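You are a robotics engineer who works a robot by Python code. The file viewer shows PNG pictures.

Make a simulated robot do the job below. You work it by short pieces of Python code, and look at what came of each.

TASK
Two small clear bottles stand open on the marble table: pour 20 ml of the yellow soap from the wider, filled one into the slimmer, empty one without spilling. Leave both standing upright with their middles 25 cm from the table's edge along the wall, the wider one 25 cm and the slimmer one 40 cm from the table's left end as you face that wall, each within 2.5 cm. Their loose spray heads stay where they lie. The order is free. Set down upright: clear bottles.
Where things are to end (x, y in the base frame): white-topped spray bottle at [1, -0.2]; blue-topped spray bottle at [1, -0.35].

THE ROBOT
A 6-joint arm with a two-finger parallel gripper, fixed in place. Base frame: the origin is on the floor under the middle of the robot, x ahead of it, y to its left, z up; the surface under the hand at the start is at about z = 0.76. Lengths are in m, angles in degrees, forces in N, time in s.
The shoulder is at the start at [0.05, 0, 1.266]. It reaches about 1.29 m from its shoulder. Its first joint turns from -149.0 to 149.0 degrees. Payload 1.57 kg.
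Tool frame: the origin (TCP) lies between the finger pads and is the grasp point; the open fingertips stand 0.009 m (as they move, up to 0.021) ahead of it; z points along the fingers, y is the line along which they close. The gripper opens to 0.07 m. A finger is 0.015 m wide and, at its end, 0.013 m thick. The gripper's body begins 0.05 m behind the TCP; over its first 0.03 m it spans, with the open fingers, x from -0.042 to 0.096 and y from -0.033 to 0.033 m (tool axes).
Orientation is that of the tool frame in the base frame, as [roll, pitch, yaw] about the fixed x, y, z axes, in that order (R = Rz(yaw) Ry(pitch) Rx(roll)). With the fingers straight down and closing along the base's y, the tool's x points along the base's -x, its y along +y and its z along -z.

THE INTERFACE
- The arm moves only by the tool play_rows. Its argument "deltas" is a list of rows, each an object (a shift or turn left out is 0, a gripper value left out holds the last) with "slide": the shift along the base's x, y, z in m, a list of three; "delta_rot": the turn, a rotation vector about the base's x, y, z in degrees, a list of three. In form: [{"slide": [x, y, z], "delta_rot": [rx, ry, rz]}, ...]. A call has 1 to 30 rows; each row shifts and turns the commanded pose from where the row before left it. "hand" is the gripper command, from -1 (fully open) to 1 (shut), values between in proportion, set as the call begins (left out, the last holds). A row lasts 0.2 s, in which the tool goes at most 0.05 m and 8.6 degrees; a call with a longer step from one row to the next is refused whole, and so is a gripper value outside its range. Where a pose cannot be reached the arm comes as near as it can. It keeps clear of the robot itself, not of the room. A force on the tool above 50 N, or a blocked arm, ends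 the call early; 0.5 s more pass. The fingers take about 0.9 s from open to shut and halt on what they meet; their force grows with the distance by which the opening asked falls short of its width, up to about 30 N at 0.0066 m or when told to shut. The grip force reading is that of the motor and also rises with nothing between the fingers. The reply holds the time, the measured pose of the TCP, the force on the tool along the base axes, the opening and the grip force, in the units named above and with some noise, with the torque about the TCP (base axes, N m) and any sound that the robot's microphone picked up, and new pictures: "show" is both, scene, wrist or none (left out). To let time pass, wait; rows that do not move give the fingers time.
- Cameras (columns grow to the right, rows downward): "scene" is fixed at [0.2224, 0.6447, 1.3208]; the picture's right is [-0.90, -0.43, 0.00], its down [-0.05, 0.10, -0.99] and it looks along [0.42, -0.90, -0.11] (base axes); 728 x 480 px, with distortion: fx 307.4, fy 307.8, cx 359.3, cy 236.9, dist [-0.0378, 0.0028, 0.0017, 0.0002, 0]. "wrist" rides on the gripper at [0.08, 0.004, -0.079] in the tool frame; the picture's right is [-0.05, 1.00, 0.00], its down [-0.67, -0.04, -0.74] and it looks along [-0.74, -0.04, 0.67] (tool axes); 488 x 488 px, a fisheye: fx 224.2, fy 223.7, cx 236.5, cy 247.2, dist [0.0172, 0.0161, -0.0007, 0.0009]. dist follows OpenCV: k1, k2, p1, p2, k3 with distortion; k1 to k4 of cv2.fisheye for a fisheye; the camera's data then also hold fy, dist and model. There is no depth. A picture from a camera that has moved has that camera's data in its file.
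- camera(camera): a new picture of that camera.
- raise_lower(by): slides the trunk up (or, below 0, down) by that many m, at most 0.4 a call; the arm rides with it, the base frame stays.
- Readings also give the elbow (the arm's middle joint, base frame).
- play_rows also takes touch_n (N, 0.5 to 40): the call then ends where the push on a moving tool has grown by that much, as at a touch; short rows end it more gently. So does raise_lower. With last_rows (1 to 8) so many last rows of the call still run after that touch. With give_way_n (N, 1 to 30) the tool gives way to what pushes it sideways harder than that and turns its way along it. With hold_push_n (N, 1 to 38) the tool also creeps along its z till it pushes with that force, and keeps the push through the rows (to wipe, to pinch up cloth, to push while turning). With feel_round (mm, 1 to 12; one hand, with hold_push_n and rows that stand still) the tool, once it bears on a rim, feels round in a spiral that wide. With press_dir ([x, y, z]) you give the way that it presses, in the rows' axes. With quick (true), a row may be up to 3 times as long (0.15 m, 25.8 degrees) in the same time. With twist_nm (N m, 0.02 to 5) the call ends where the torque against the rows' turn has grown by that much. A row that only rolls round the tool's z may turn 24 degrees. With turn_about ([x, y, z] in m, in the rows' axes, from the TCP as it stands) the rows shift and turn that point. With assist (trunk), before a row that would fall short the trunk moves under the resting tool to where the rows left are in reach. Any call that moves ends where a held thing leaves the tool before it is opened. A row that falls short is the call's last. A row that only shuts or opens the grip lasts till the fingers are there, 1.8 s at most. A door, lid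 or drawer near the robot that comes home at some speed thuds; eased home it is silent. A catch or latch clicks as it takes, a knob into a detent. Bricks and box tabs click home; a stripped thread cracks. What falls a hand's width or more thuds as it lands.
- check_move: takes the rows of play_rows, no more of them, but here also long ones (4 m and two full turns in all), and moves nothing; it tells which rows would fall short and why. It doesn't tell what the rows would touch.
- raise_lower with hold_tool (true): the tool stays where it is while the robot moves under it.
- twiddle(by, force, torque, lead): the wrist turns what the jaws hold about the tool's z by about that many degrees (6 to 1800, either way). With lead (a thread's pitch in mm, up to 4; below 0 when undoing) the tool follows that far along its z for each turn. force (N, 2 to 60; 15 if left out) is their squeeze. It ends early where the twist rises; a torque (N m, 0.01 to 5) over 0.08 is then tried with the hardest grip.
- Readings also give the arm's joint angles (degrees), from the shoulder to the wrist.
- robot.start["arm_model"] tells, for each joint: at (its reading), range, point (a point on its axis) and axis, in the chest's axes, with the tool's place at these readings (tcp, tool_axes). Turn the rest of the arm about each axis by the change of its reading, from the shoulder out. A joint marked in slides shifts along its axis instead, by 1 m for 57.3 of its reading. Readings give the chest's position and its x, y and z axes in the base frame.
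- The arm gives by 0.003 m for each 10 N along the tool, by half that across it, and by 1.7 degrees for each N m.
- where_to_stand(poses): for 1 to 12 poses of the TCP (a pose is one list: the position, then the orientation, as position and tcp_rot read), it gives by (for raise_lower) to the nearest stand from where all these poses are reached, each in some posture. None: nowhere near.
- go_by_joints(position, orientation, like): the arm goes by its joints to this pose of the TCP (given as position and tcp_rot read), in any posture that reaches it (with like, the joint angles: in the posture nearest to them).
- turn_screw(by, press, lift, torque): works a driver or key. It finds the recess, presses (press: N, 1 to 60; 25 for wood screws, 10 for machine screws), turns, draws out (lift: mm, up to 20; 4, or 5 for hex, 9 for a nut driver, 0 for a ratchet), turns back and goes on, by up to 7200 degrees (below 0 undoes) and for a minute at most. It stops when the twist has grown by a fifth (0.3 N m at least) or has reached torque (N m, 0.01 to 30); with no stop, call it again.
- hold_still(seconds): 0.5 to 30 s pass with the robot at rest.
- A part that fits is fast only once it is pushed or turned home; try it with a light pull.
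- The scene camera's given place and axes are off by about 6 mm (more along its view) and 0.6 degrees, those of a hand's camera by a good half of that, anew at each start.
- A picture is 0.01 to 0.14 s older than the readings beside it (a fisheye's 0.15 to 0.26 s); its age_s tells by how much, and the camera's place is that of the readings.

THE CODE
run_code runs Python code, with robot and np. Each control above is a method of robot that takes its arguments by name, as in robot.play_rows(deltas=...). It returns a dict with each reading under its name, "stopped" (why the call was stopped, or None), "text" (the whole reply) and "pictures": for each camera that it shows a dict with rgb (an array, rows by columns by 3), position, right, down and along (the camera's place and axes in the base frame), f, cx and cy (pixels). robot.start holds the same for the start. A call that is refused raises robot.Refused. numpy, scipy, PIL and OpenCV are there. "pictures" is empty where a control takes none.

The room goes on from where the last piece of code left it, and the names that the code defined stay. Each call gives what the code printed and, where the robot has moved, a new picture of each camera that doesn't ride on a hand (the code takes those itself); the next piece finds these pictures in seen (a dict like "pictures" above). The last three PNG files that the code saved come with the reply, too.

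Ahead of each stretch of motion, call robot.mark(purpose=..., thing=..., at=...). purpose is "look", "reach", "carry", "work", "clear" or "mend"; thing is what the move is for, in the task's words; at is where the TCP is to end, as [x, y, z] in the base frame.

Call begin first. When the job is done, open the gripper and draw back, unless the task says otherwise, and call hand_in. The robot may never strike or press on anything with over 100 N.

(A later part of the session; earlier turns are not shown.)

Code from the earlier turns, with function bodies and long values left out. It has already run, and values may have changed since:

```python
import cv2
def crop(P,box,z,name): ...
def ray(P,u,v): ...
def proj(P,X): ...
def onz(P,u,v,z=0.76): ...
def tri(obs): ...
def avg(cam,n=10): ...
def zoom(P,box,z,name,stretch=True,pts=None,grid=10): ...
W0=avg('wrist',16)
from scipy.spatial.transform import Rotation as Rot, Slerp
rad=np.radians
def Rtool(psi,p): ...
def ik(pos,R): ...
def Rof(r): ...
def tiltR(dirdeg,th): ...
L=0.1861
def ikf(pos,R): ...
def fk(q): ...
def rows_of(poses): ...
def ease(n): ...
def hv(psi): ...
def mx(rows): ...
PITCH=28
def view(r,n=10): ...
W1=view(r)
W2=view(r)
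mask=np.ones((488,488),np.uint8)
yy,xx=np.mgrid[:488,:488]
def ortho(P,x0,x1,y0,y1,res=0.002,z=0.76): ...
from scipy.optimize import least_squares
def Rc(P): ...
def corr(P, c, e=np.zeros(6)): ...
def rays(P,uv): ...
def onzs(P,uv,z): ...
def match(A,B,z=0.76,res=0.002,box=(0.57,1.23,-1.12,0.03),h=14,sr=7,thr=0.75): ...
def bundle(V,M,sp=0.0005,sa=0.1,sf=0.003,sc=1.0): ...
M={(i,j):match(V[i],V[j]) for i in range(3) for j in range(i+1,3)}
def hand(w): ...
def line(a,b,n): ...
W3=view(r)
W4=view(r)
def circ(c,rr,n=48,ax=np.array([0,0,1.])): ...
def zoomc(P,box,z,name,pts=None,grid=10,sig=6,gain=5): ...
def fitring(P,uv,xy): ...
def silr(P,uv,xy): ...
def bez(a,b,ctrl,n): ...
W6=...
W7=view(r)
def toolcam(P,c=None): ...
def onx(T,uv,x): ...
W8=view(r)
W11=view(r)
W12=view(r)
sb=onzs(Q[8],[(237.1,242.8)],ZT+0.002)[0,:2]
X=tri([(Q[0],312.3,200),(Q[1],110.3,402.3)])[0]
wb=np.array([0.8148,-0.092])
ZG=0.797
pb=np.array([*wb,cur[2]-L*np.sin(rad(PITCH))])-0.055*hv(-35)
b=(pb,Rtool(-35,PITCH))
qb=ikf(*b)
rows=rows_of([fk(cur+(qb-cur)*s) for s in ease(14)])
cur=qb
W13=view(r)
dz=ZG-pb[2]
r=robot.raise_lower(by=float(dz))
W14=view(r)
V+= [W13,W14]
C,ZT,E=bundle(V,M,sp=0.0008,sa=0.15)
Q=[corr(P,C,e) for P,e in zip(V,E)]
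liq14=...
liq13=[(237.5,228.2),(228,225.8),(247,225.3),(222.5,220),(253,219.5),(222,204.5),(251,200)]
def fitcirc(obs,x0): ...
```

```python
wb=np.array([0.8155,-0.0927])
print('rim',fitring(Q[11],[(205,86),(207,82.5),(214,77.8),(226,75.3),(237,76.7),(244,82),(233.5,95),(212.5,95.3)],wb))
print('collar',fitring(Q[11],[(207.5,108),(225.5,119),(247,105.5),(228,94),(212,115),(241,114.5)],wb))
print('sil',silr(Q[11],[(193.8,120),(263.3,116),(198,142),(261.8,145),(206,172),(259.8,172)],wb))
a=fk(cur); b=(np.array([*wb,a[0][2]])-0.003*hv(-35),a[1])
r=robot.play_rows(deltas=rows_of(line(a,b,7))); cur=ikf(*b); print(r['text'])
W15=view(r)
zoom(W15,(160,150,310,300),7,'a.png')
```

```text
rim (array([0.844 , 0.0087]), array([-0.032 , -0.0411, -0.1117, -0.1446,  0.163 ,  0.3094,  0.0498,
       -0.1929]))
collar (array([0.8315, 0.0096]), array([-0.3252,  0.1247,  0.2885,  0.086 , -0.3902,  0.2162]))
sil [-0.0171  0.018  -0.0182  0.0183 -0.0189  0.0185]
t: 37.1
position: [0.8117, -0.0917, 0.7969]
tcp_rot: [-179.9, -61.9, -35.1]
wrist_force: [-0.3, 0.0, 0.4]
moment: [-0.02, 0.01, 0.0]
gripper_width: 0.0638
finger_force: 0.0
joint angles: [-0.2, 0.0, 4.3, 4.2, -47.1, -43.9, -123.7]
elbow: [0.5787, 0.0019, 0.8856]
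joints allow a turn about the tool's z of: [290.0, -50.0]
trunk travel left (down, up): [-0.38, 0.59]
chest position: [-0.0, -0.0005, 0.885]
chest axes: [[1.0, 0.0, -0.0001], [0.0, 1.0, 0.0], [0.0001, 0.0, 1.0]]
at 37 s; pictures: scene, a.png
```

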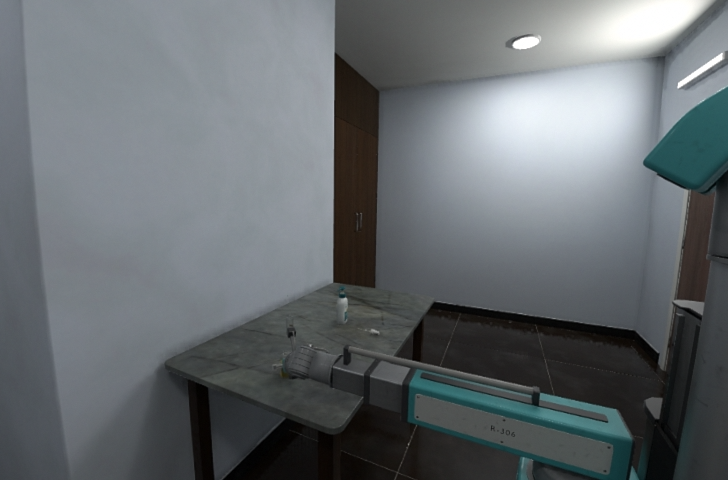

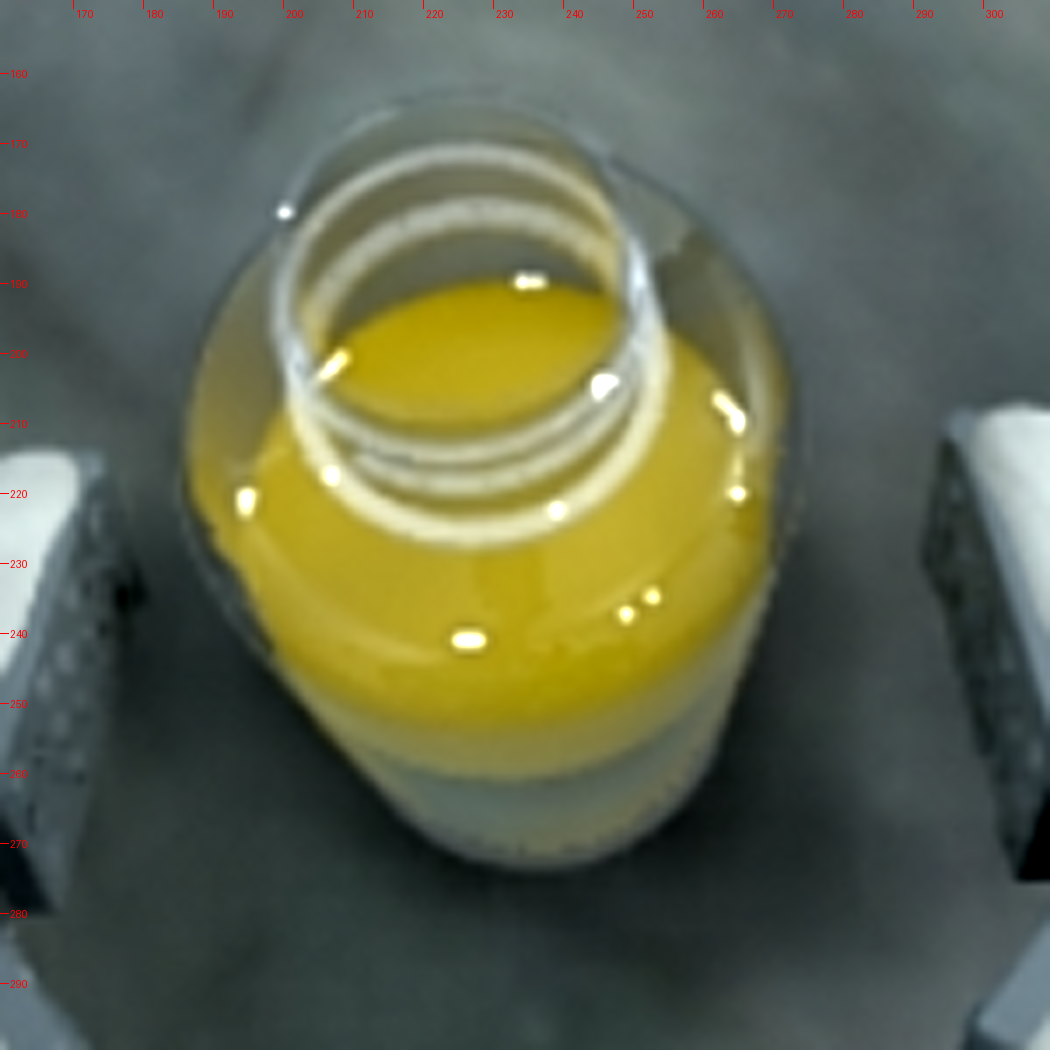

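```python
r=robot.play_rows(deltas=[{}],hand=hand(0.029)); print(r['text'])
W16=view(r)
cv2.fillPoly(mask,[np.array([(170,150),(290,150),(290,320),(170,320)])],0)
V+= [W15,W16]
for j in (12,13):
    for i in [1,2,9]+list(range(10,j)):
        M[(i,j)]=match(Q[i] if i<12 else corr(V[i],C),corr(V[j],C),z=ZT,res=0.0014,box=(0.57,1.15,-0.45,0.04))
print({k:len(v) for k,v in M.items() if k[1]>11})
C,ZT,E=bundle(V,M,sp=0.0008,sa=0.15)
Q=[corr(P,C,e) for P,e in zip(V,E)]
zoomc(W15,(175,155,285,280),8,'a.png',sig=3,gain=8); zoomc(W16,(175,155,285,280),8,'b.png',sig=3,gain=8);zoom(W16,(160,150,310,300),7,'c.png')
```

```text
t: 38.5
position: [0.8116, -0.0916, 0.7969]
tcp_rot: [-179.9, -61.8, -35.2]
wrist_force: [-0.1, 0.5, 1.4]
mean force: [-0.06, -0.16, 0.37]
moment: [0.0, -0.03, -0.02]
gripper_width: 0.0359
finger_force: 28.9
joint angles: [-0.2, 0.0, 4.3, 4.2, -47.1, -43.9, -123.8]
elbow: [0.5787, 0.0019, 0.8856]
joints allow a turn about the tool's z of: [290.0, -50.0]
trunk travel left (down, up): [-0.38, 0.59]
chest position: [-0.0001, -0.0005, 0.885]
chest axes: [[1.0, 0.0, 0.0], [0.0, 1.0, 0.0], [0.0, 0.0, 1.0]]
{(1, 12): 106, (2, 12): 110, (9, 12): 63, (10, 12): 204, (11, 12): 244, (1, 13): 107, (2, 13): 112, (9, 13): 62, (10, 13): 204, (11, 13): 243, (12, 13): 288}
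med 0.023990077044814484 c [ 0.0009  0.0011 -0.0025 -0.0031  0.0012  0.0032 -0.0001 -0.3753  0.2108] z 0.7595737261889288 
sd [0.0006 0.0008 0.0021 0.0008 0.0008 0.0012 0.0002 0.0983 0.1026 0.002 ]
[[-0.0002  0.      0.0003  0.0002 -0.0033  0.0025]
 [-0.0011  0.0007  0.0001 -0.0006 -0.0002  0.0015]
 [-0.0003 -0.0008 -0.0008  0.0004 -0.001   0.0001]
 [ 0.0009  0.0006  0.0002  0.0007  0.0001  0.0014]
 [-0.0001 -0.0001 -0.0009  0.0006 -0.001  -0.0005]
 [-0.0016  0.0001  0.0001  0.0011 -0.0046 -0.0065]
 [ 0.0006  0.0008  0.0011 -0.0013 -0.0004 -0.    ]
 [ 0.0011 -0.0009  0.0009 -0.0052 -0.0001  0.0011]
 [ 0.0006  0.0011  0.0001  0.0005  0.0007  0.0004]
 [-0.0003 -0.0009  0.0015  0.002   0.0019  0.0004]
 [ 0.0021 -0.0005 -0.001   0.0006  0.0019 -0.0006]
 [-0.0008  0.0005 -0.0009  0.0001 -0.0009  0.0006]
 [-0.0011  0.0003 -0.0002 -0.     -0.0011  0.0005]
 [ 0.0001 -0.0008 -0.0005  0.0009  0.0006  0.0005]]
at 39 s; pictures: scene, a.png, b.png, c.png
```

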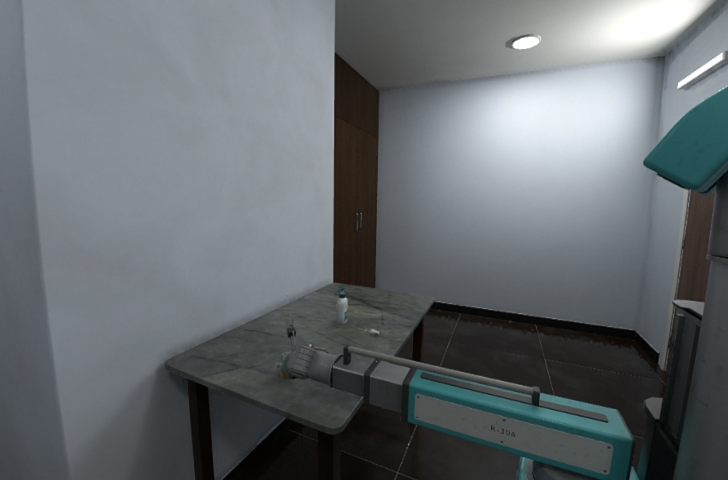

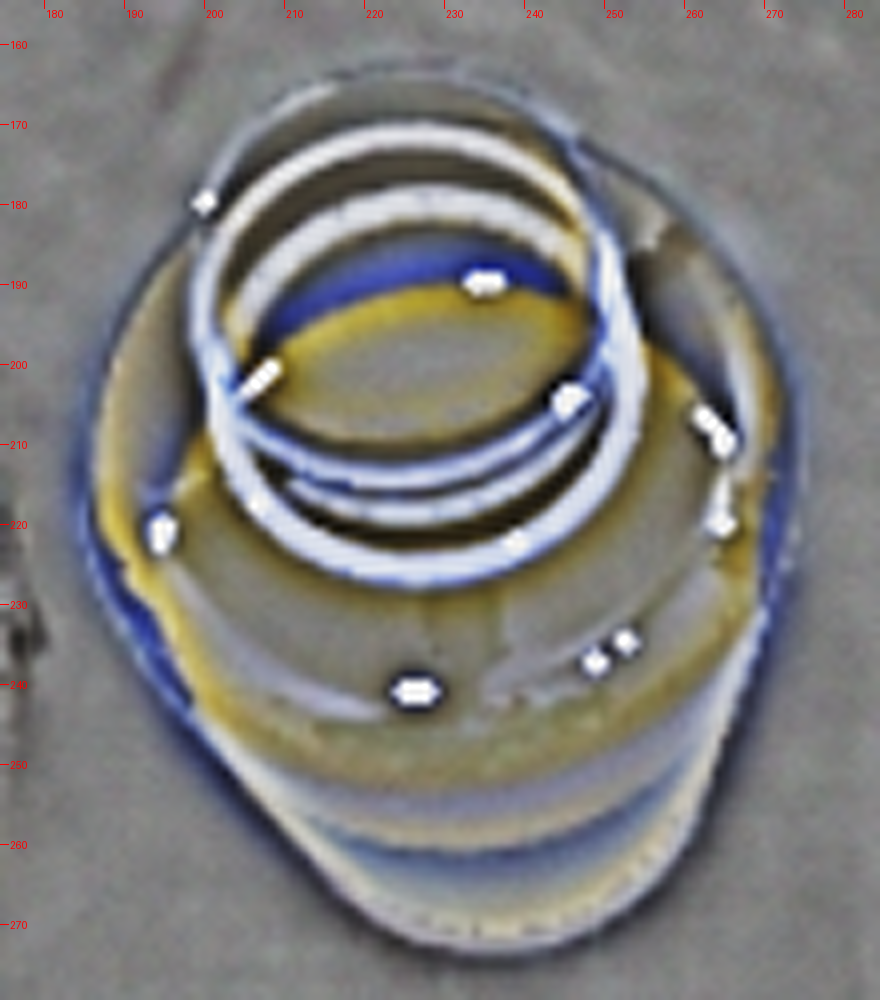

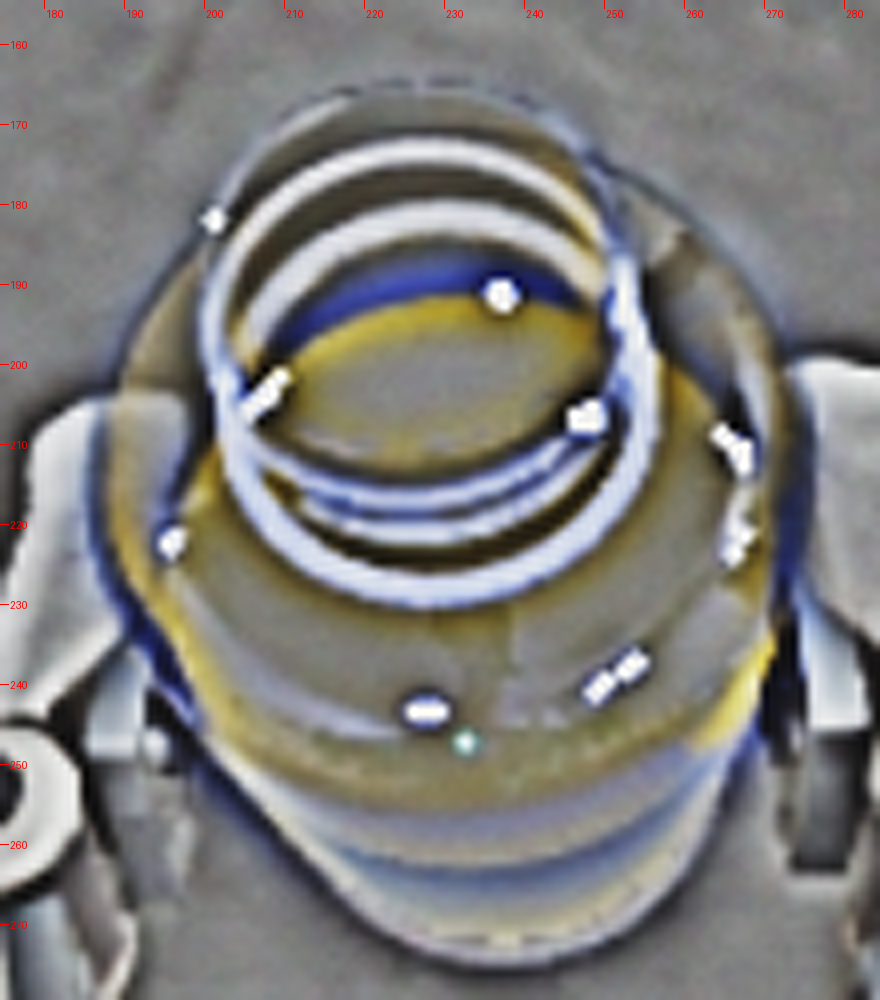

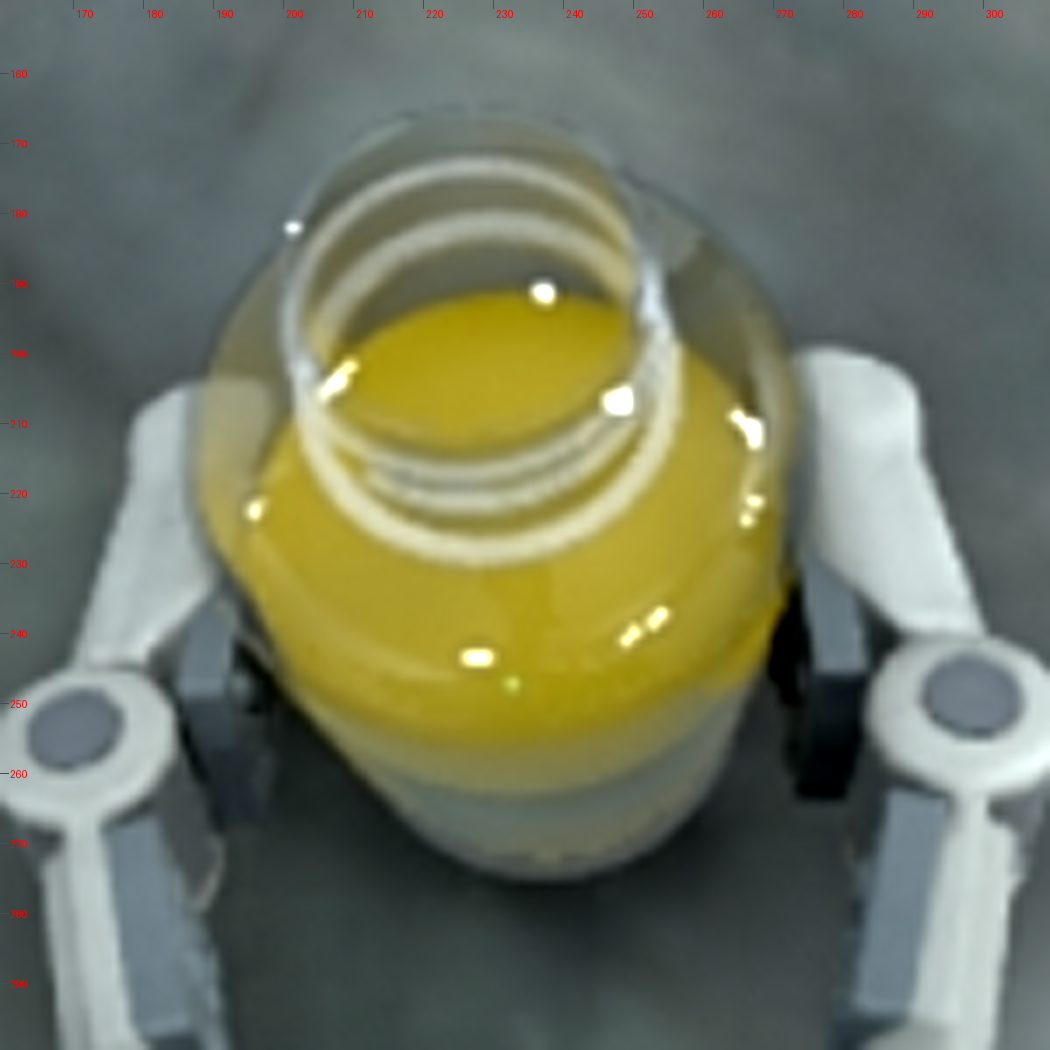

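```python
rim14=[(205,86),(207,82.5),(214,77.8),(226,75.3),(237,76.7),(244,82),(233.5,95),(212.5,95.3)]
rim15=[(200,180),(205,172),(214,165.5),(227,163),(238,166),(245.5,172),(225,210),(213,207.5),(237,206.3)]
rim16=[(201.3,182),(206.5,173.7),(216,167),(228.5,165),(240,168),(247.5,174),(226,212.7),(214,210),(239,208.5)]
print('rim',fitcirc([(Q[11],rim14),(Q[12],rim15)],[.815,-.092,.84,.009]))
liq15=[(231,261),(216,258.3),(247,258),(257,251.5),(231,189.5),(215,194.5),(246,191.5),(259,201),(198,211)]
print('liq',fitcirc([(Q[11],liq14),(Q[10],liq13),(Q[12],liq15)],[.815,-.092,.808,.018]))
col14=[(207.5,108),(225.5,119),(247,105.5),(228,94),(212,115),(241,114.5)]
col15=[(227,179.7),(227,225.5),(253,202),(207,217.5),(239,222.3),(210,186.5)]
col16=[(228.5,181.6),(228.3,228),(254.8,204),(208.3,220),(241,224.7),(211.5,188.3)]
print('collar',fitcirc([(Q[11],col14),(Q[12],col15)],[.815,-.092,.83,.009]))
def fitxy(P,uv,z):
    s=least_squares(lambda x: np.linalg.norm(onzs(P,uv,z)[:,:2]-x[:2],axis=1)-x[2],[*onzs(P,uv,z).mean(0)[:2],.01]); return s.x
zr=fitcirc([(Q[11],rim14),(Q[12],rim15)],[.815,-.092,.84,.009])[0][2]; zc=fitcirc([(Q[11],col14),(Q[12],col15)],[.815,-.092,.83,.009])[0][2]
print(fitxy(Q[12],rim15,zr),fitxy(Q[13],rim16,zr),fitxy(Q[12],col15,zc),fitxy(Q[13],col16,zc))
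print('base',fitxy(Q[12],[(236,273.7),(224,271),(216,265.5),(249,270.5),(258,263)],0.7615),fitxy(Q[13],[(237,275.2),(225,272.5),(217,267),(250,272),(259,264.5)],0.7615))
wb=fitxy(Q[12],rim15,zr)[:2]
print('sil',silr(Q[12],[(199,245),(210,258.5),(268.5,236),(263,253)],wb))
prof=[(0.0005,0.0187),(0.060,0.0187),(0.064,0.0177),(0.067,0.0155),(0.070,0.011),(0.0715,0.0087),(zr-ZT,0.0087)]
pts=np.vstack([circ([*wb,ZT+h],rr,60) for h,rr in prof])
zoom(W14,(185,65,275,170),9,'a.png',pts=proj(Q[11],pts))
sb=onzs(Q[8],[(237.1,242.8)],ZT+0.002)[0,:2]; print('slim',sb)
rim11=[(205.2,191),(208,184.5),(216,177.5),(222,175.2),(229,174.2),(238,175.8),(240.3,218),(231,220.3),(223,219.8)]
print('rim',fitring(Q[8],rim11,sb))
```

```text
rim (array([ 0.8146, -0.0924,  0.8451,  0.0086]), array([ 0.2,  0.2,  0. , -0.2,  0. ,  0.1, -0. , -0. , -0.2, -0.1,  0.1,
        0.2, -0. , -0.2,  0.1, -0.2,  0. ]))
liq (array([ 0.8151, -0.0925,  0.8075,  0.0179]), array([ 0.1,  0.3,  0.1, -0.3, -0.1, -0.1,  0. , -0.1, -0.1, -0.7, -0.1,
        0.1, -0.1, -0. , -0.4, -0.5, -0.4, -0.3,  0.4,  0.3,  0.4,  0.4,
        0.3,  0.4, -0.1,  0.5, -0.2,  0.1]))
collar (array([ 0.8147, -0.0925,  0.8326,  0.0095]), array([-0.1,  0.1,  0. ,  0.1, -0.2,  0.1, -0.1, -0. , -0.1,  0.2, -0.1,
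        0.1]))
[ 0.8146 -0.0925  0.0086] [ 0.8143 -0.0932  0.0086] [ 0.8148 -0.0924  0.0095] [ 0.8144 -0.0931  0.0095]
base [ 0.8153 -0.0926  0.0187] [ 0.8147 -0.0932  0.0187]
sil [-0.0183 -0.0185  0.0182  0.0182]
slim [ 1.0014 -0.3509]
rim (array([0.8451, 0.0085]), array([-0.2349,  0.013 ,  0.0728,  0.0327,  0.0501,  0.0049,  0.1781,
       -0.0039, -0.1129]))
at 39 s; pictures: a.png
```

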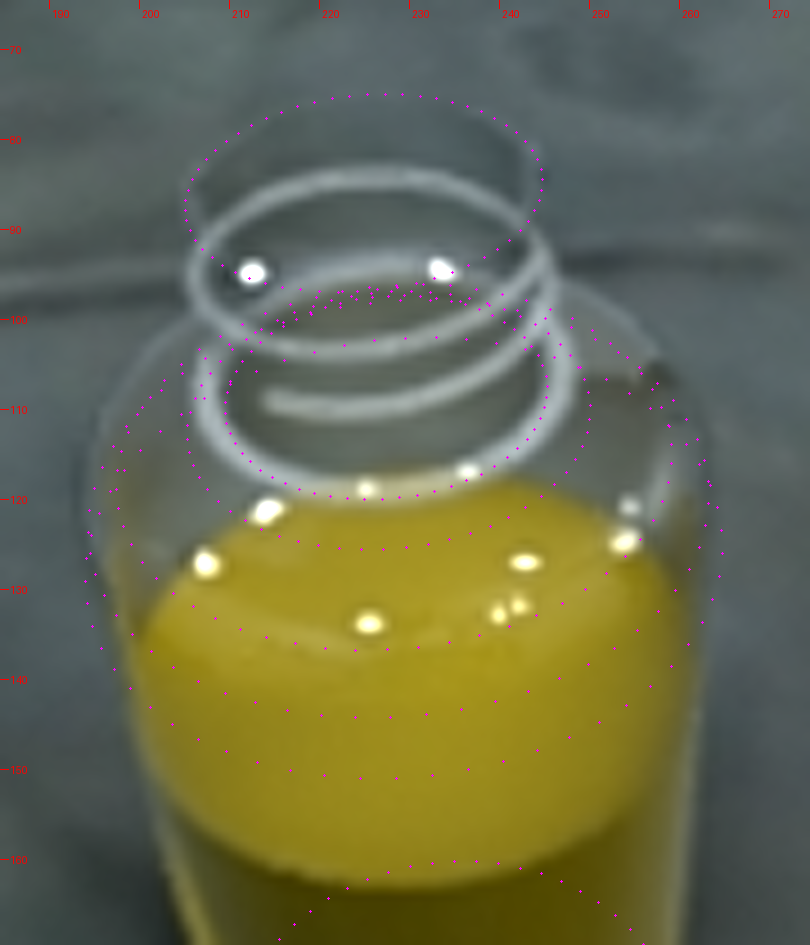

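```python
# mean mount of the (corrected) camera in the tool frame
Ts=[toolcam(P) for P in V]; tcp_c=np.median([T['position'] for T in Ts],0); R_tc=Rot.from_matrix([Rc(T) for T in Ts]).mean().as_matrix(); print(tcp_c,np.std([T['position'] for T in Ts],0))
mw=np.array([*fitxy(Q[13],rim16,zr)[:2],zr]); m_c=Rc(Q[13]).T@(mw-Q[13]['position']); a_c=Rc(Q[13]).T@[0,0,1.]
m_t=tcp_c+R_tc@m_c; a_t=R_tc@a_c; print('mouth',m_t,'axis',a_t,np.degrees(np.arctan2(-a_t[2],a_t[0])))
wprof=np.array([(0,0.0184),(0.064,0.0184),(0.067,0.0175),(0.0695,0.0152),(0.0712,0.012),(0.072,0.0086),(0.085,0.0086)])
sprof=np.array([(0,0.0156),(0.064,0.0156),(0.067,0.015),(0.0695,0.0135),(0.0712,0.011),(0.072,0.0086),(0.085,0.0086)])
hs=np.arange(0.0015,0.085,0.0001); ri=np.interp(hs+0.0005,*wprof.T)-0.0007; RL=0.0079
def vol(th,head=0):
    t=rad(th); lvl=0.085*np.cos(t)-RL*np.sin(t)+head
    x=np.clip((hs*np.cos(t)-lvl)/np.sin(t)/ri,-1,1); return ((np.arccos(x)-x*np.sqrt(1-x*x))*ri**2).sum()*0.0001*1e6
print('V0',np.pi*0.0177**2*(0.8075-0.7615)*1e6)
print([(th,round(vol(th),1),round(vol(th,0.002),1)) for th in range(56,92,2)])
def outer(prof,h): return np.interp(h,*prof.T)+np.where((h>0.0715)&(h<0.0838),0.0015,0)
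hh=np.arange(0.03,0.0851,0.0005)
from scipy.spatial import cKDTree
tree=cKDTree([(s*outer(sprof,h),h-0.085) for h in hh for s in(-1,1)])
def gap(th,back,up):
    t=rad(th); a=hh-0.085; rr=outer(wprof,hh)-RL
    p=np.stack([-back+a*np.sin(t)+rr*np.cos(t),up+a*np.cos(t)-rr*np.sin(t)],1); return tree.query(p)[0].min()
for th in (40,50,55,60,65,70,75,80,85): print(th,[(bk,up,round(gap(th,bk/1e3,up/1e3)*1e3,1)) for bk in (2,3) for up in (4,6,8,10)])
```

```text
[ 0.0826  0.005  -0.0806] [0.0006 0.0009 0.0008]
mouth [ 0.0437 -0.0001 -0.0204] axis [ 0.8813 -0.0015 -0.4726] 28.204763375625536
V0 45.27455987238478
[(56, np.float64(63.9), np.float64(65.7)), (58, np.float64(63.0), np.float64(64.9)), (60, np.float64(62.0), np.float64(64.1)), (62, np.float64(60.8), np.float64(63.1)), (64, np.float64(59.4), np.float64(62.0)), (66, np.float64(57.8), np.float64(60.7)), (68, np.float64(56.0), np.float64(59.1)), (70, np.float64(53.7), np.float64(57.2)), (72, np.float64(50.9), np.float64(54.9)), (74, np.float64(47.5), np.float64(52.1)), (76, np.float64(43.7), np.float64(48.5)), (78, np.float64(39.6), np.float64(44.6)), (80, np.float64(35.4), np.float64(40.5)), (82, np.float64(31.1), np.float64(36.3)), (84, np.float64(26.9), np.float64(32.0)), (86, np.float64(22.8), np.float64(27.8)), (88, np.float64(18.7), np.float64(23.6)), (90, np.float64(14.9), np.float64(19.6))]
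40 [(2, 4, np.float64(0.1)), (2, 6, np.float64(0.1)), (2, 8, np.float64(0.1)), (2, 10, np.float64(0.1)), (3, 4, np.float64(0.2)), (3, 6, np.float64(0.2)), (3, 8, np.float64(0.2)), (3, 10, np.float64(0.2))]
50 [(2, 4, np.float64(0.1)), (2, 6, np.float64(0.2)), (2, 8, np.float64(0.1)), (2, 10, np.float64(0.2)), (3, 4, np.float64(0.1)), (3, 6, np.float64(0.1)), (3, 8, np.float64(0.1)), (3, 10, np.float64(0.1))]
55 [(2, 4, np.float64(0.1)), (2, 6, np.float64(0.1)), (2, 8, np.float64(0.4)), (2, 10, np.float64(0.4)), (3, 4, np.float64(0.1)), (3, 6, np.float64(0.2)), (3, 8, np.float64(1.2)), (3, 10, np.float64(1.4))]
60 [(2, 4, np.float64(0.2)), (2, 6, np.float64(0.1)), (2, 8, np.float64(1.4)), (2, 10, np.float64(1.7)), (3, 4, np.float64(0.2)), (3, 6, np.float64(0.2)), (3, 8, np.float64(1.9)), (3, 10, np.float64(2.6))]
65 [(2, 4, np.float64(0.2)), (2, 6, np.float64(0.4)), (2, 8, np.float64(2.3)), (2, 10, np.float64(2.8)), (3, 4, np.float64(0.2)), (3, 6, np.float64(0.9)), (3, 8, np.float64(2.7)), (3, 10, np.float64(3.8))]
70 [(2, 4, np.float64(0.2)), (2, 6, np.float64(1.2)), (2, 8, np.float64(3.1)), (2, 10, np.float64(3.8)), (3, 4, np.float64(0.2)), (3, 6, np.float64(1.5)), (3, 8, np.float64(3.4)), (3, 10, np.float64(4.8))]
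75 [(2, 4, np.float64(0.1)), (2, 6, np.float64(1.9)), (2, 8, np.float64(3.8)), (2, 10, np.float64(5.0)), (3, 4, np.float64(0.2)), (3, 6, np.float64(2.1)), (3, 8, np.float64(4.1)), (3, 10, np.float64(5.9))]
80 [(2, 4, np.float64(0.6)), (2, 6, np.float64(2.6)), (2, 8, np.float64(4.5)), (2, 10, np.float64(6.1)), (3, 4, np.float64(0.8)), (3, 6, np.float64(2.7)), (3, 8, np.float64(4.7)), (3, 10, np.float64(6.7))]
85 [(2, 4, np.float64(1.2)), (2, 6, np.float64(3.2)), (2, 8, np.float64(5.2)), (2, 10, np.float64(7.2)), (3, 4, np.float64(1.3)), (3, 6, np.float64(3.3)), (3, 8, np.float64(5.3)), (3, 10, np.float64(7.3))]
at 39 s; pictures: none, as the robot has not moved
```

```python
D=-105; dh=hv(D); RIM=np.array([*sb,0.8451])
def upR(psi):
    R=Rtool(psi,PITCH); a=R@a_t; v=np.cross(a,[0,0,1.]); return Rot.from_rotvec(v).as_matrix()@R
def lipoff(R,th): return R@m_t+RL*(tiltR(D,th)@dh)
def wcz(th,psi):
    R=tiltR(D,th)@upR(psi); return -L*R[2,2]-lipoff(R,th)[2]
from scipy.optimize import brentq
def pose_psi(th,psi,lipxy,H):
    R=tiltR(D,th)@upR(psi); lip=np.array([lipxy[0],lipxy[1],H-wcz(th,psi)]); return lip-lipoff(R,th),R
def psi_for(th,z,H): return brentq(lambda p: H-wcz(th,p)-z,-90,-10)
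H=RIM[2]+0.0055+wcz(80,-40); print(H,H-cur[2])
for th,bk,up in [(55,30,12),(62,12,10),(70,4,8),(74,2,6.5),(78,2,5.5),(82,2,5),(86,2,5),(90,2,5)]:
    lip=RIM-dh*bk/1e3+[0,0,up/1e3]; ps=psi_for(th,lip[2],H); p=pose_psi(th,ps,lip,H); print(th,round(ps,1),p[0],ikf(*p).round(2))
c1=cur.copy(); c1[2]=H; a=fk(c1)
lip0=a[0]+lipoff(a[1],0); lip1=RIM-dh*0.03+[0,0,0.012]; ps1=psi_for(55,lip1[2],H)
path=[]
for s in ease(30):
    xy=(1-s)**2*lip0+2*s*(1-s)*np.array([1.02,-0.2,0])+s*s*lip1
    u=np.clip((s-0.25)/0.75,0,1); k=u**1.6
    path.append(pose_psi(55*k,-35+(ps1+35)*s,xy,H))
path[0]=a
rows=rows_of(path); print(mx(rows),[round(p[0][2],3) for p in path]); print(np.array([ikf(*p) for p in path[::5]]))
```

```text
0.9345362486560373 0.050167590821583063
55 -35.7 [ 1.0182 -0.2783  0.8367] [  18.82    0.86    0.93   26.61  -36.01 -147.38]
62 -36.5 [ 1.0142 -0.2935  0.8403] [  20.58    0.86    0.93   34.24  -37.77 -148.26]
70 -37.7 [ 1.0125 -0.2997  0.845 ] [  21.75    0.86    0.93   41.2   -39.75 -147.15]
74 -38.7 [ 1.0122 -0.3012  0.8469] [  22.2     0.86    0.93   44.03  -40.9  -145.8 ]
78 -39.7 [ 1.0122 -0.301   0.8494] [  22.53    0.87    0.93   46.83  -41.96 -144.4 ]
82 -40.6 [ 1.0122 -0.301   0.8524] [  22.88    0.87    0.93   49.68  -43.04 -143.05]
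86 -41.4 [ 1.0122 -0.3013  0.8558] [  23.24    0.87    0.93   52.57  -44.12 -141.74]
90 -42.4 [ 1.0121 -0.3018  0.8592] [  23.61    0.87    0.93   55.3   -45.31 -140.21]
(np.float64(0.016205332903864566), np.float64(4.038270065067234)) [np.float64(0.847), np.float64(0.847), np.float64(0.847), np.float64(0.847), np.float64(0.847), np.float64(0.847), np.float64(0.847), np.float64(0.847), np.float64(0.847), np.float64(0.847), np.float64(0.847), np.float64(0.846), np.float64(0.844), np.float64(0.843), np.float64(0.841), np.float64(0.838), np.float64(0.836), np.float64(0.834), np.float64(0.832), np.float64(0.831), np.float64(0.83), np.float64(0.83), np.float64(0.83), np.float64(0.83), np.float64(0.831), np.float64(0.832), np.float64(0.833), np.float64(0.835), np.float64(0.836), np.float64(0.836), np.float64(0.837)]
[[  -0.298     0.6285    0.9345  -47.3802  -43.8939 -123.5486]
 [   1.0162    0.6582    0.9345  -46.1904  -43.0566 -124.933 ]
 [   3.948     0.7232    0.9345  -43.9574  -41.0646 -127.8759]
 [   7.9384    0.7872    0.9345  -32.0716  -37.5594 -131.1836]
 [  12.6173    0.8297    0.9345   -8.654   -34.6386 -137.4203]
 [  16.9149    0.85      0.9345   15.9786  -34.9059 -144.6631]
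 [  18.8217    0.8557    0.9345   26.6073  -36.0149 -147.3758]]
at 39 s; pictures: none, as the robot has not moved
```

```python
robot.mark(purpose='carry',thing='wider filled bottle',at=path[-1][0].tolist())
ZPICK=cur[2]
r=robot.raise_lower(by=float(H-cur[2])); cur[2]=H; print(r['position'],r['gripper_width'],r['finger_force'],r['stopped'])
ck=robot.check_move(deltas=rows)['text']; print(ck)
if ck.startswith('every') and r['stopped'] is None:
    r=robot.play_rows(deltas=rows); print(r['text']); cp=path[-1]; print(cp[0],Rot.from_matrix(cp[1]).as_euler('xyz',degrees=True))
W17=view(r); zoom(W17,(0,0,488,488),2,'a.png',grid=50)
```

```text
[0.8133, -0.0918, 0.8478] 0.0359 29.6 None
every row is in reach
t: 45.9
position: [1.0171, -0.2795, 0.8369]
tcp_rot: [-124.6, -21.6, -76.4]
wrist_force: [-0.5, 0.5, -0.8]
moment: [-0.01, 0.01, 0.02]
gripper_width: 0.0359
finger_force: 29.1
joint angles: [18.9, 0.0, 10.8, 10.7, 26.7, -36.2, -147.7]
elbow: [0.7661, -0.2462, 0.9375]
joints allow a turn about the tool's z of: [320.0, -20.0]
trunk travel left (down, up): [-0.43, 0.54]
chest position: [0.0009, 0.0002, 0.9357]
chest axes: [[1.0, 0.0, -0.0002], [0.0, 1.0, 0.0001], [0.0002, -0.0001, 1.0]]
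[ 1.0182 -0.2783  0.8367] [-124.4242  -21.5701  -76.646 ]
at 46 s; pictures: scene, a.png
```

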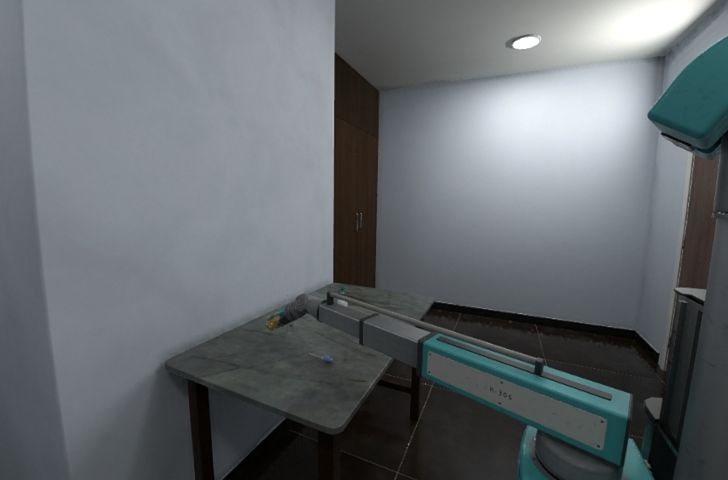

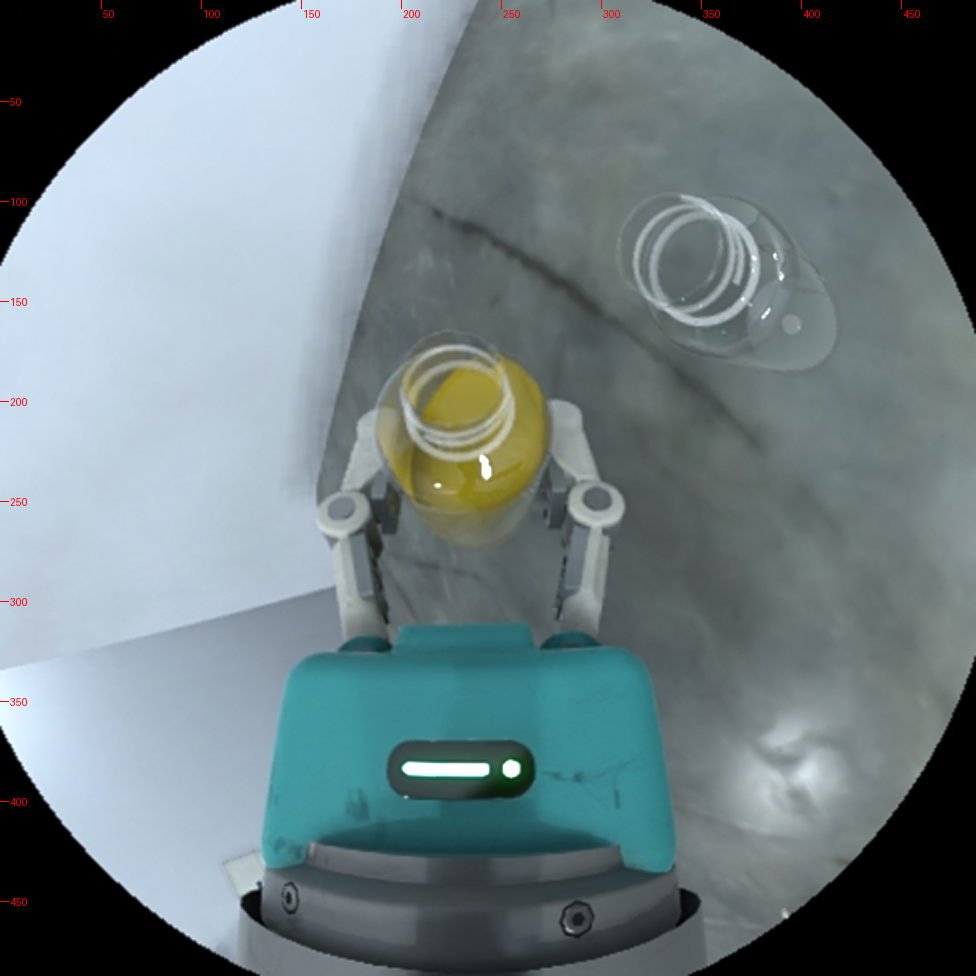

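```python
def locate(P,verbose=True):
    P0=corr(P,C); Xs=[];us=[]
    for i in (5,6,8,9,10):
        m=match(Q[i],P0,z=ZT,res=0.0016,box=(0.75,1.22,-0.6,-0.05))
        if len(m): Xs.append(onzs(Q[i],m[:,:2],ZT)); us.append(m[:,2:])
    Xs=np.vstack(Xs);us=np.vstack(us)
    s=least_squares(lambda e:(proj(corr(P,C,e),Xs)-us).ravel(),np.zeros(6),loss='cauchy',f_scale=0.2,x_scale=0.001)
    if verbose: print('n',len(Xs),'med',np.median(abs(s.fun)).round(3),'e',s.x)
    return corr(P,C,s.x)
lat=np.cross([0,0,1],dh)
def lipstate(Pq):
    m=Pq['position']+Rc(Pq)@m_c; a=Rc(Pq)@a_c; dn=np.array([0,0,-1.])+a*a[2]; dn/=np.linalg.norm(dn); lip=m+RL*dn; o=(lip-RIM)*1e3
    print('tilt %.2f back %.1f side %.1f up %.1f'%(np.degrees(np.arccos(a[2])),-o@dh,o@lat,o[2])); return lip,m,a
def overlay(Pq,box,z,name,levels=()):
    lip,m,a=lipstate(Pq)
    pts=[circ(m,0.0086,30,a),circ(RIM,0.0085,30),[RIM],[lip],[[*lip[:2],RIM[2]]],[[*sb,ZT+0.002]],circ([*sb,ZT+0.001],0.0155,30)]+[circ([*sb,l],0.0148,24) for l in levels]
    zoom(Pq,box,z,name,pts=proj(Pq,np.vstack(pts))); return lip
Q17=locate(W17); lipm=overlay(Q17,(180,80,430,280),5,'a.png'); print(lipm-lip1)
zoomc(W17,(300,88,425,192),8,'b.png',sig=3,gain=8)
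```

```text
n 19 med 0.123 e [ 0.0008  0.001   0.0017 -0.0056  0.0013  0.0038]
tilt 54.58 back 28.5 side -0.5 up 14.3
[-0.0008 -0.0013  0.0023]
at 46 s; pictures: a.png, b.png
```

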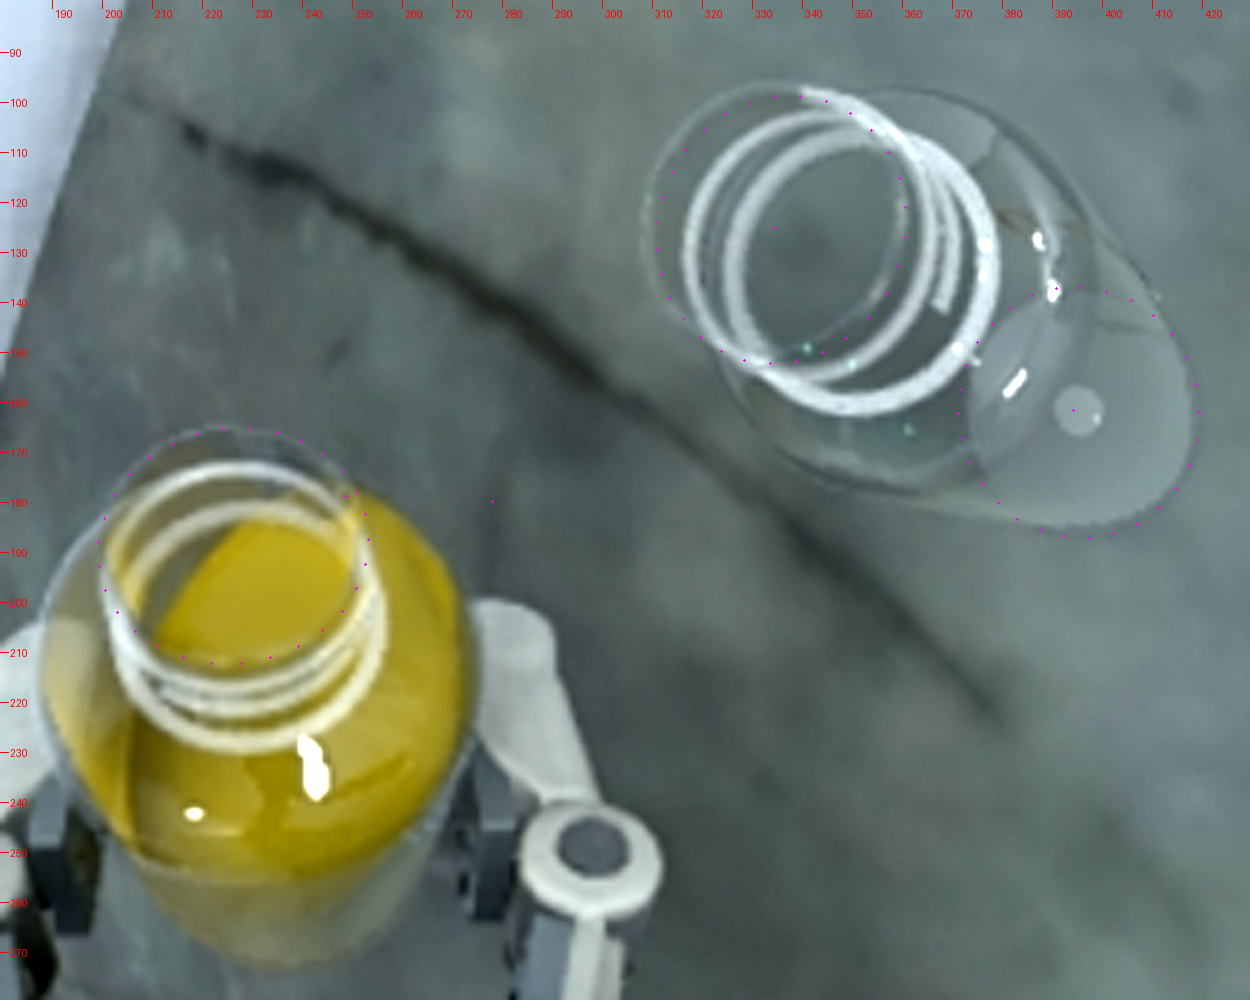

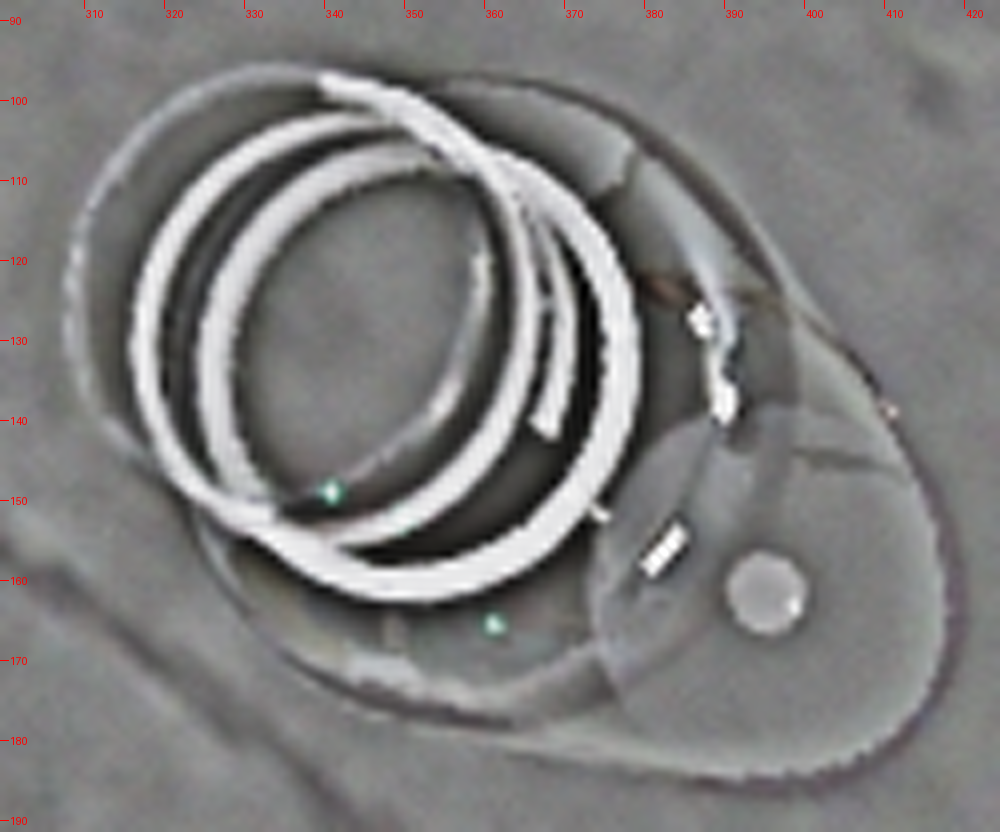

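```python
def locate(P,verbose=True):
    P0=corr(P,C); Xs=[];us=[]
    for i in (5,6,7,8,9,10):
        m=match(Q[i],P0,z=ZT,res=0.0022,box=(0.65,1.25,-0.7,0.03),h=12,sr=5,thr=0.7)
        if len(m): Xs.append(onzs(Q[i],m[:,:2],ZT)); us.append(m[:,2:])
    Xs=np.vstack(Xs);us=np.vstack(us); k=np.hypot(*(us-proj(P0,[[*sb,0.81]])[0]).T)>70; Xs=Xs[k];us=us[k]
    s=least_squares(lambda e:(proj(corr(P,C,e),Xs)-us).ravel(),np.zeros(6),loss='cauchy',f_scale=0.2,x_scale=0.001)
    if verbose: print('n',len(Xs),'med',np.median(abs(s.fun)).round(3),'e',s.x)
    return corr(P,C,s.x)
Q17=locate(W17)
rim17=[(308.7,122),(310,113),(317,103),(326,97.5),(334,96),(359.7,121),(355.5,137),(341,149),(310,137),(314,142.5)]
print('rim',fitcirc([(Q[8],rim11),(Q17,rim17)],[*RIM,.0085]))
print('dot',tri([(Q[8],237.1,242.8),(Q17,395.3,161.5)]))
print('inner disc',fitxy(Q17,[(373.5,163),(376,152),(383,142.5),(398,138.3),(417.3,163),(395,184.3),(410,179.5),(376.5,175)],ZT+0.002))
print('outer',np.linalg.norm(onzs(Q17,[(420,163),(396,187),(412,181.5),(415,144.5)],ZT+0.001)[:,:2]-sb,axis=1))
print('sil',silr(Q17,[(399,123.5),(406,132),(370,182),(382,184.8)],sb))
lipm=lipstate(Q17)[0]; print(lipm-lip1)
```

```text
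n 30 med 0.073 e [-0.0008  0.0019  0.0007 -0.011  -0.0062  0.0026]
rim (array([ 1.0012, -0.3508,  0.845 ,  0.0087]), array([-0.3,  0. ,  0.1,  0.1,  0.1,  0. , -0.3, -0.5, -0.6, -0.2,  0.1,
       -0. , -0.2, -0.3,  0.2,  0.5,  0.5,  0.4,  0.3]))
dot (array([ 1.0025, -0.3513,  0.7539]), [array([-0. ,  0.5]), array([-0.1, -0.6])])
inner disc [ 1.0004 -0.3511  0.0141]
outer [0.0163 0.0159 0.0166 0.0168]
sil [ 0.0157  0.0161 -0.0162 -0.0161]
tilt 54.39 back 28.8 side -1.9 up 13.4
[-0.0022 -0.0007  0.0014]
at 46 s; pictures: none, as the robot has not moved
```

```python
mask2=np.ones((488,488),np.uint8)
cv2.fillPoly(mask2,[np.array([(150,240),(172,200),(195,160),(255,158),(298,195),(318,245),(305,312),(335,325),(345,420),(365,440),(365,488),(112,488),(125,420),(138,320),(160,312)])],0)
mask2[np.hypot(xx-236.5,yy-247.2)>255]=0
def hull(P,pts,m):
    cv2.fillConvexPoly(m,cv2.convexHull(proj(P,pts).clip(-2000,2000).astype(np.int32)),0)
def objmask(P,m):
    m=m.copy()
    for c,rr,h in (([*sb],0.022,0.09),([0.86,-0.558],0.05,0.18),([0.815,-0.092],0.026,0.09),([0.77,-0.222],0.06,0.025),([0.70,-0.508],0.06,0.025)):
        hull(P,np.vstack([circ([*c,ZT+k*h/3],rr,16) for k in range(4)]),m)
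    return m
def band(g,m,s1=1.2,s2=5):
    m=m.astype(np.float32); f=lambda s: cv2.GaussianBlur(g*m,(0,0),s)/(cv2.GaussianBlur(m,(0,0),s)+1e-6); return f(s1)-f(s2)
def lg(P): return np.log(P.get('rgbf',P['rgb']).mean(2).clip(1,None)).astype(np.float32)
REF=[(Q[i],lg(Q[i]),objmask(Q[i],mask)) for i in (2,5,8,9,10)]
UV=np.stack([xx.ravel(),yy.ravel()],1).astype(float)+1e-6
def locate(P,verbose=True,refs=None,it=6):
    e=np.zeros(6); g=lg(P)
    for k in range(it):
        Pq=corr(P,C,e); d=rays(Pq,UV); X=onzs(Pq,UV,ZT)
        ok=(d[:,2]<-0.25)&(X[:,0]>0.57)&(X[:,0]<1.23)&(X[:,1]<0.03)&(X[:,1]>-1.1)&(objmask(Pq,mask2).ravel()>0)
        idx=np.where(ok)[0]; Xo=X[idx]
        J=np.stack([(proj(corr(P,C,e+np.eye(6)[j]*1e-5),Xo)-UV[idx])/1e-5 for j in range(6)],2)
        A=np.zeros((6,6));bb=np.zeros(6);cc=[]
        for Pr,gr,mr in (refs or REF):
            uv=np.full((488*488,2),-10,np.float32); uv[idx]=proj(Pr,Xo); uv=uv.reshape(488,488,2)
            w=cv2.remap(gr,uv[...,0],uv[...,1],cv2.INTER_CUBIC); m=cv2.remap(mr,uv[...,0],uv[...,1],cv2.INTER_NEAREST)
            s1=2.2 if k<2 else 1.4
            a=band(g,m,s1);b_=band(w,m,s1); me=cv2.erode(m,np.ones((9,9),np.uint8)).ravel()[idx]>0
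            if me.sum()<500: continue
            gy,gx=np.gradient((a+b_)/2); G=gx.ravel()[idx,None]*J[:,0]+gy.ravel()[idx,None]*J[:,1]; res=(b_-a).ravel()[idx]
            en=cv2.GaussianBlur((b_-a)**2*m,(0,0),4).ravel()[idx]; wt=me/(en+np.median(en[me])*0.5)
            A+=(G*wt[:,None]).T@G; bb+=(G*wt[:,None]).T@res; cc.append(round(np.corrcoef(a.ravel()[idx][me],b_.ravel()[idx][me])[0,1],2))
        de=np.linalg.solve(A,bb); e=e+de
    if verbose: print('e',e,'last',abs(de).max().round(5),np.array(cc))
    return corr(P,C,e)
for R_ in REF: lipstate(locate(W17,refs=[R_]))
Q17=locate(W17); lipm=lipstate(Q17)[0]; print(lipm-lip1)
print('rim',fitcirc([(Q[8],rim11),(Q17,rim17)],[*RIM,.0085]))
print('dot',tri([(Q[8],237.1,242.8),(Q17,395.3,161.5)]))
print('inner disc',fitxy(Q17,[(373.5,163),(376,152),(383,142.5),(398,138.3),(417.3,163),(395,184.3),(410,179.5),(376.5,175)],ZT+0.002))
print('sil',silr(Q17,[(399,123.5),(406,132),(370,182),(382,184.8)],sb))
```

```text
e [ 0.0007  0.0015 -0.0003 -0.0063 -0.006   0.0022] last 2e-05 [0.82]
tilt 54.65 back 28.9 side -0.4 up 12.6
e [ 0.0006  0.0016 -0.0005 -0.0069 -0.0065  0.0021] last 0.0 [1.]
tilt 54.62 back 29.0 side -0.5 up 12.4
e [ 0.0007  0.0017 -0.0003 -0.007  -0.0056  0.0019] last 1e-05 [1.]
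tilt 54.61 back 29.1 side -0.4 up 12.5
e [ 0.0007  0.0015 -0.0003 -0.0065 -0.0057  0.0023] last 1e-05 [1.]
tilt 54.63 back 29.0 side -0.4 up 12.5
e [ 0.0008  0.0018 -0.0002 -0.0085 -0.0052  0.0022] last 1e-05 [0.73]
tilt 54.52 back 29.2 side -0.3 up 12.5
e [ 0.0007  0.0016 -0.0003 -0.0068 -0.0056  0.0022] last 0.0 [0.82 1.   1.   1.   0.73]
tilt 54.62 back 29.0 side -0.4 up 12.5
[-0.0006 -0.0008  0.0005]
rim (array([ 1.0006, -0.3508,  0.8469,  0.0084]), array([-0.1,  0.1,  0. , -0.1, -0.1, -0.3,  0. , -0.1, -0.1, -0.2,  0.3,
        0.2,  0.1, -0. ,  0.1,  0.2, -0. ,  0.1, -0.1]))
dot (array([ 1.0016, -0.351 ,  0.7604]), [array([-0. , -0.1]), array([0. , 0.1])])
inner disc [ 1.0016 -0.3509  0.014 ]
sil [ 0.0152  0.0156 -0.0155 -0.0155]
at 46 s; pictures: none, as the robot has not moved
```

```python
sb=np.array([1.0015,-0.351]); print(fitring(Q17,rim17,sb)); RIM=np.array([1.0013,-0.3509,0.8455])
OFF=lipm-lip1
def pour_pose(th,bk,up,side=0):
    lip=RIM-dh*bk/1e3+lat*side/1e3+[0,0,up/1e3]-OFF; return pose_psi(th,psi_for(th,lip[2],H),lip,H)
o=(lipm-RIM)*1e3; st=np.array([55,-o@dh,o[2],o@lat])
def go(to,n,smooth=True):
    global st,cp
    to=np.array(to,float); ps=[cp]+[pour_pose(*(st+(to-st)*s)) for s in (ease(n) if smooth else np.linspace(0,1,n+1))[1:]]
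    r=robot.play_rows(deltas=rows_of(ps)); st=to; cp=ps[-1]
    if r['stopped']: print('STOP',r['text'])
    return r
to=np.array([71,2.8,8,0]); print([round(gap(v[0],v[1]/1e3,v[2]/1e3)*1e3,1) for v in [st+(to-st)*s for s in np.linspace(0,1,9)]])
robot.mark(purpose='work',thing='pour soap into the slimmer bottle',at=pour_pose(86,2,5)[0].tolist())
r=go(to,12); print(r['text'])
W18=view(r); Q18=locate(W18); lipm=overlay(Q18,(180,130,380,280),6,'a.png',levels=[0.79]); zoom(W18,(180,130,380,280),6,'b.png')
```

```text
(array([0.8454, 0.0086]), array([-0.1419,  0.2115,  0.0605, -0.1754, -0.3602, -0.1033,  0.0845,
        0.0525,  0.2688,  0.1031]))
[np.float64(21.8), np.float64(18.9), np.float64(16.0), np.float64(13.3), np.float64(10.7), np.float64(8.2), np.float64(6.4), np.float64(4.8), np.float64(3.5)]
t: 48.5
position: [1.0112, -0.302, 0.8465]
tcp_rot: [-118.9, -6.8, -79.0]
wrist_force: [0.3, -0.8, -0.9]
moment: [-0.01, -0.01, -0.04]
gripper_width: 0.0359
finger_force: 28.6
joint angles: [22.0, 0.0, 11.0, 10.9, 41.8, -40.1, -147.1]
elbow: [0.7555, -0.2853, 0.9371]
joints allow a turn about the tool's z of: [320.0, -20.0]
trunk travel left (down, up): [-0.43, 0.54]
chest position: [-0.0004, -0.0007, 0.936]
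chest axes: [[1.0, 0.0, -0.0002], [0.0, 1.0, 0.0001], [0.0002, -0.0001, 1.0]]
e [ 0.0009  0.0004  0.0001 -0.0014  0.002   0.0019] last 0.0 [0.85 0.99 0.98 0.99 0.81]
tilt 70.50 back 1.7 side 0.6 up 9.1
at 49 s; pictures: scene, a.png, b.png
```

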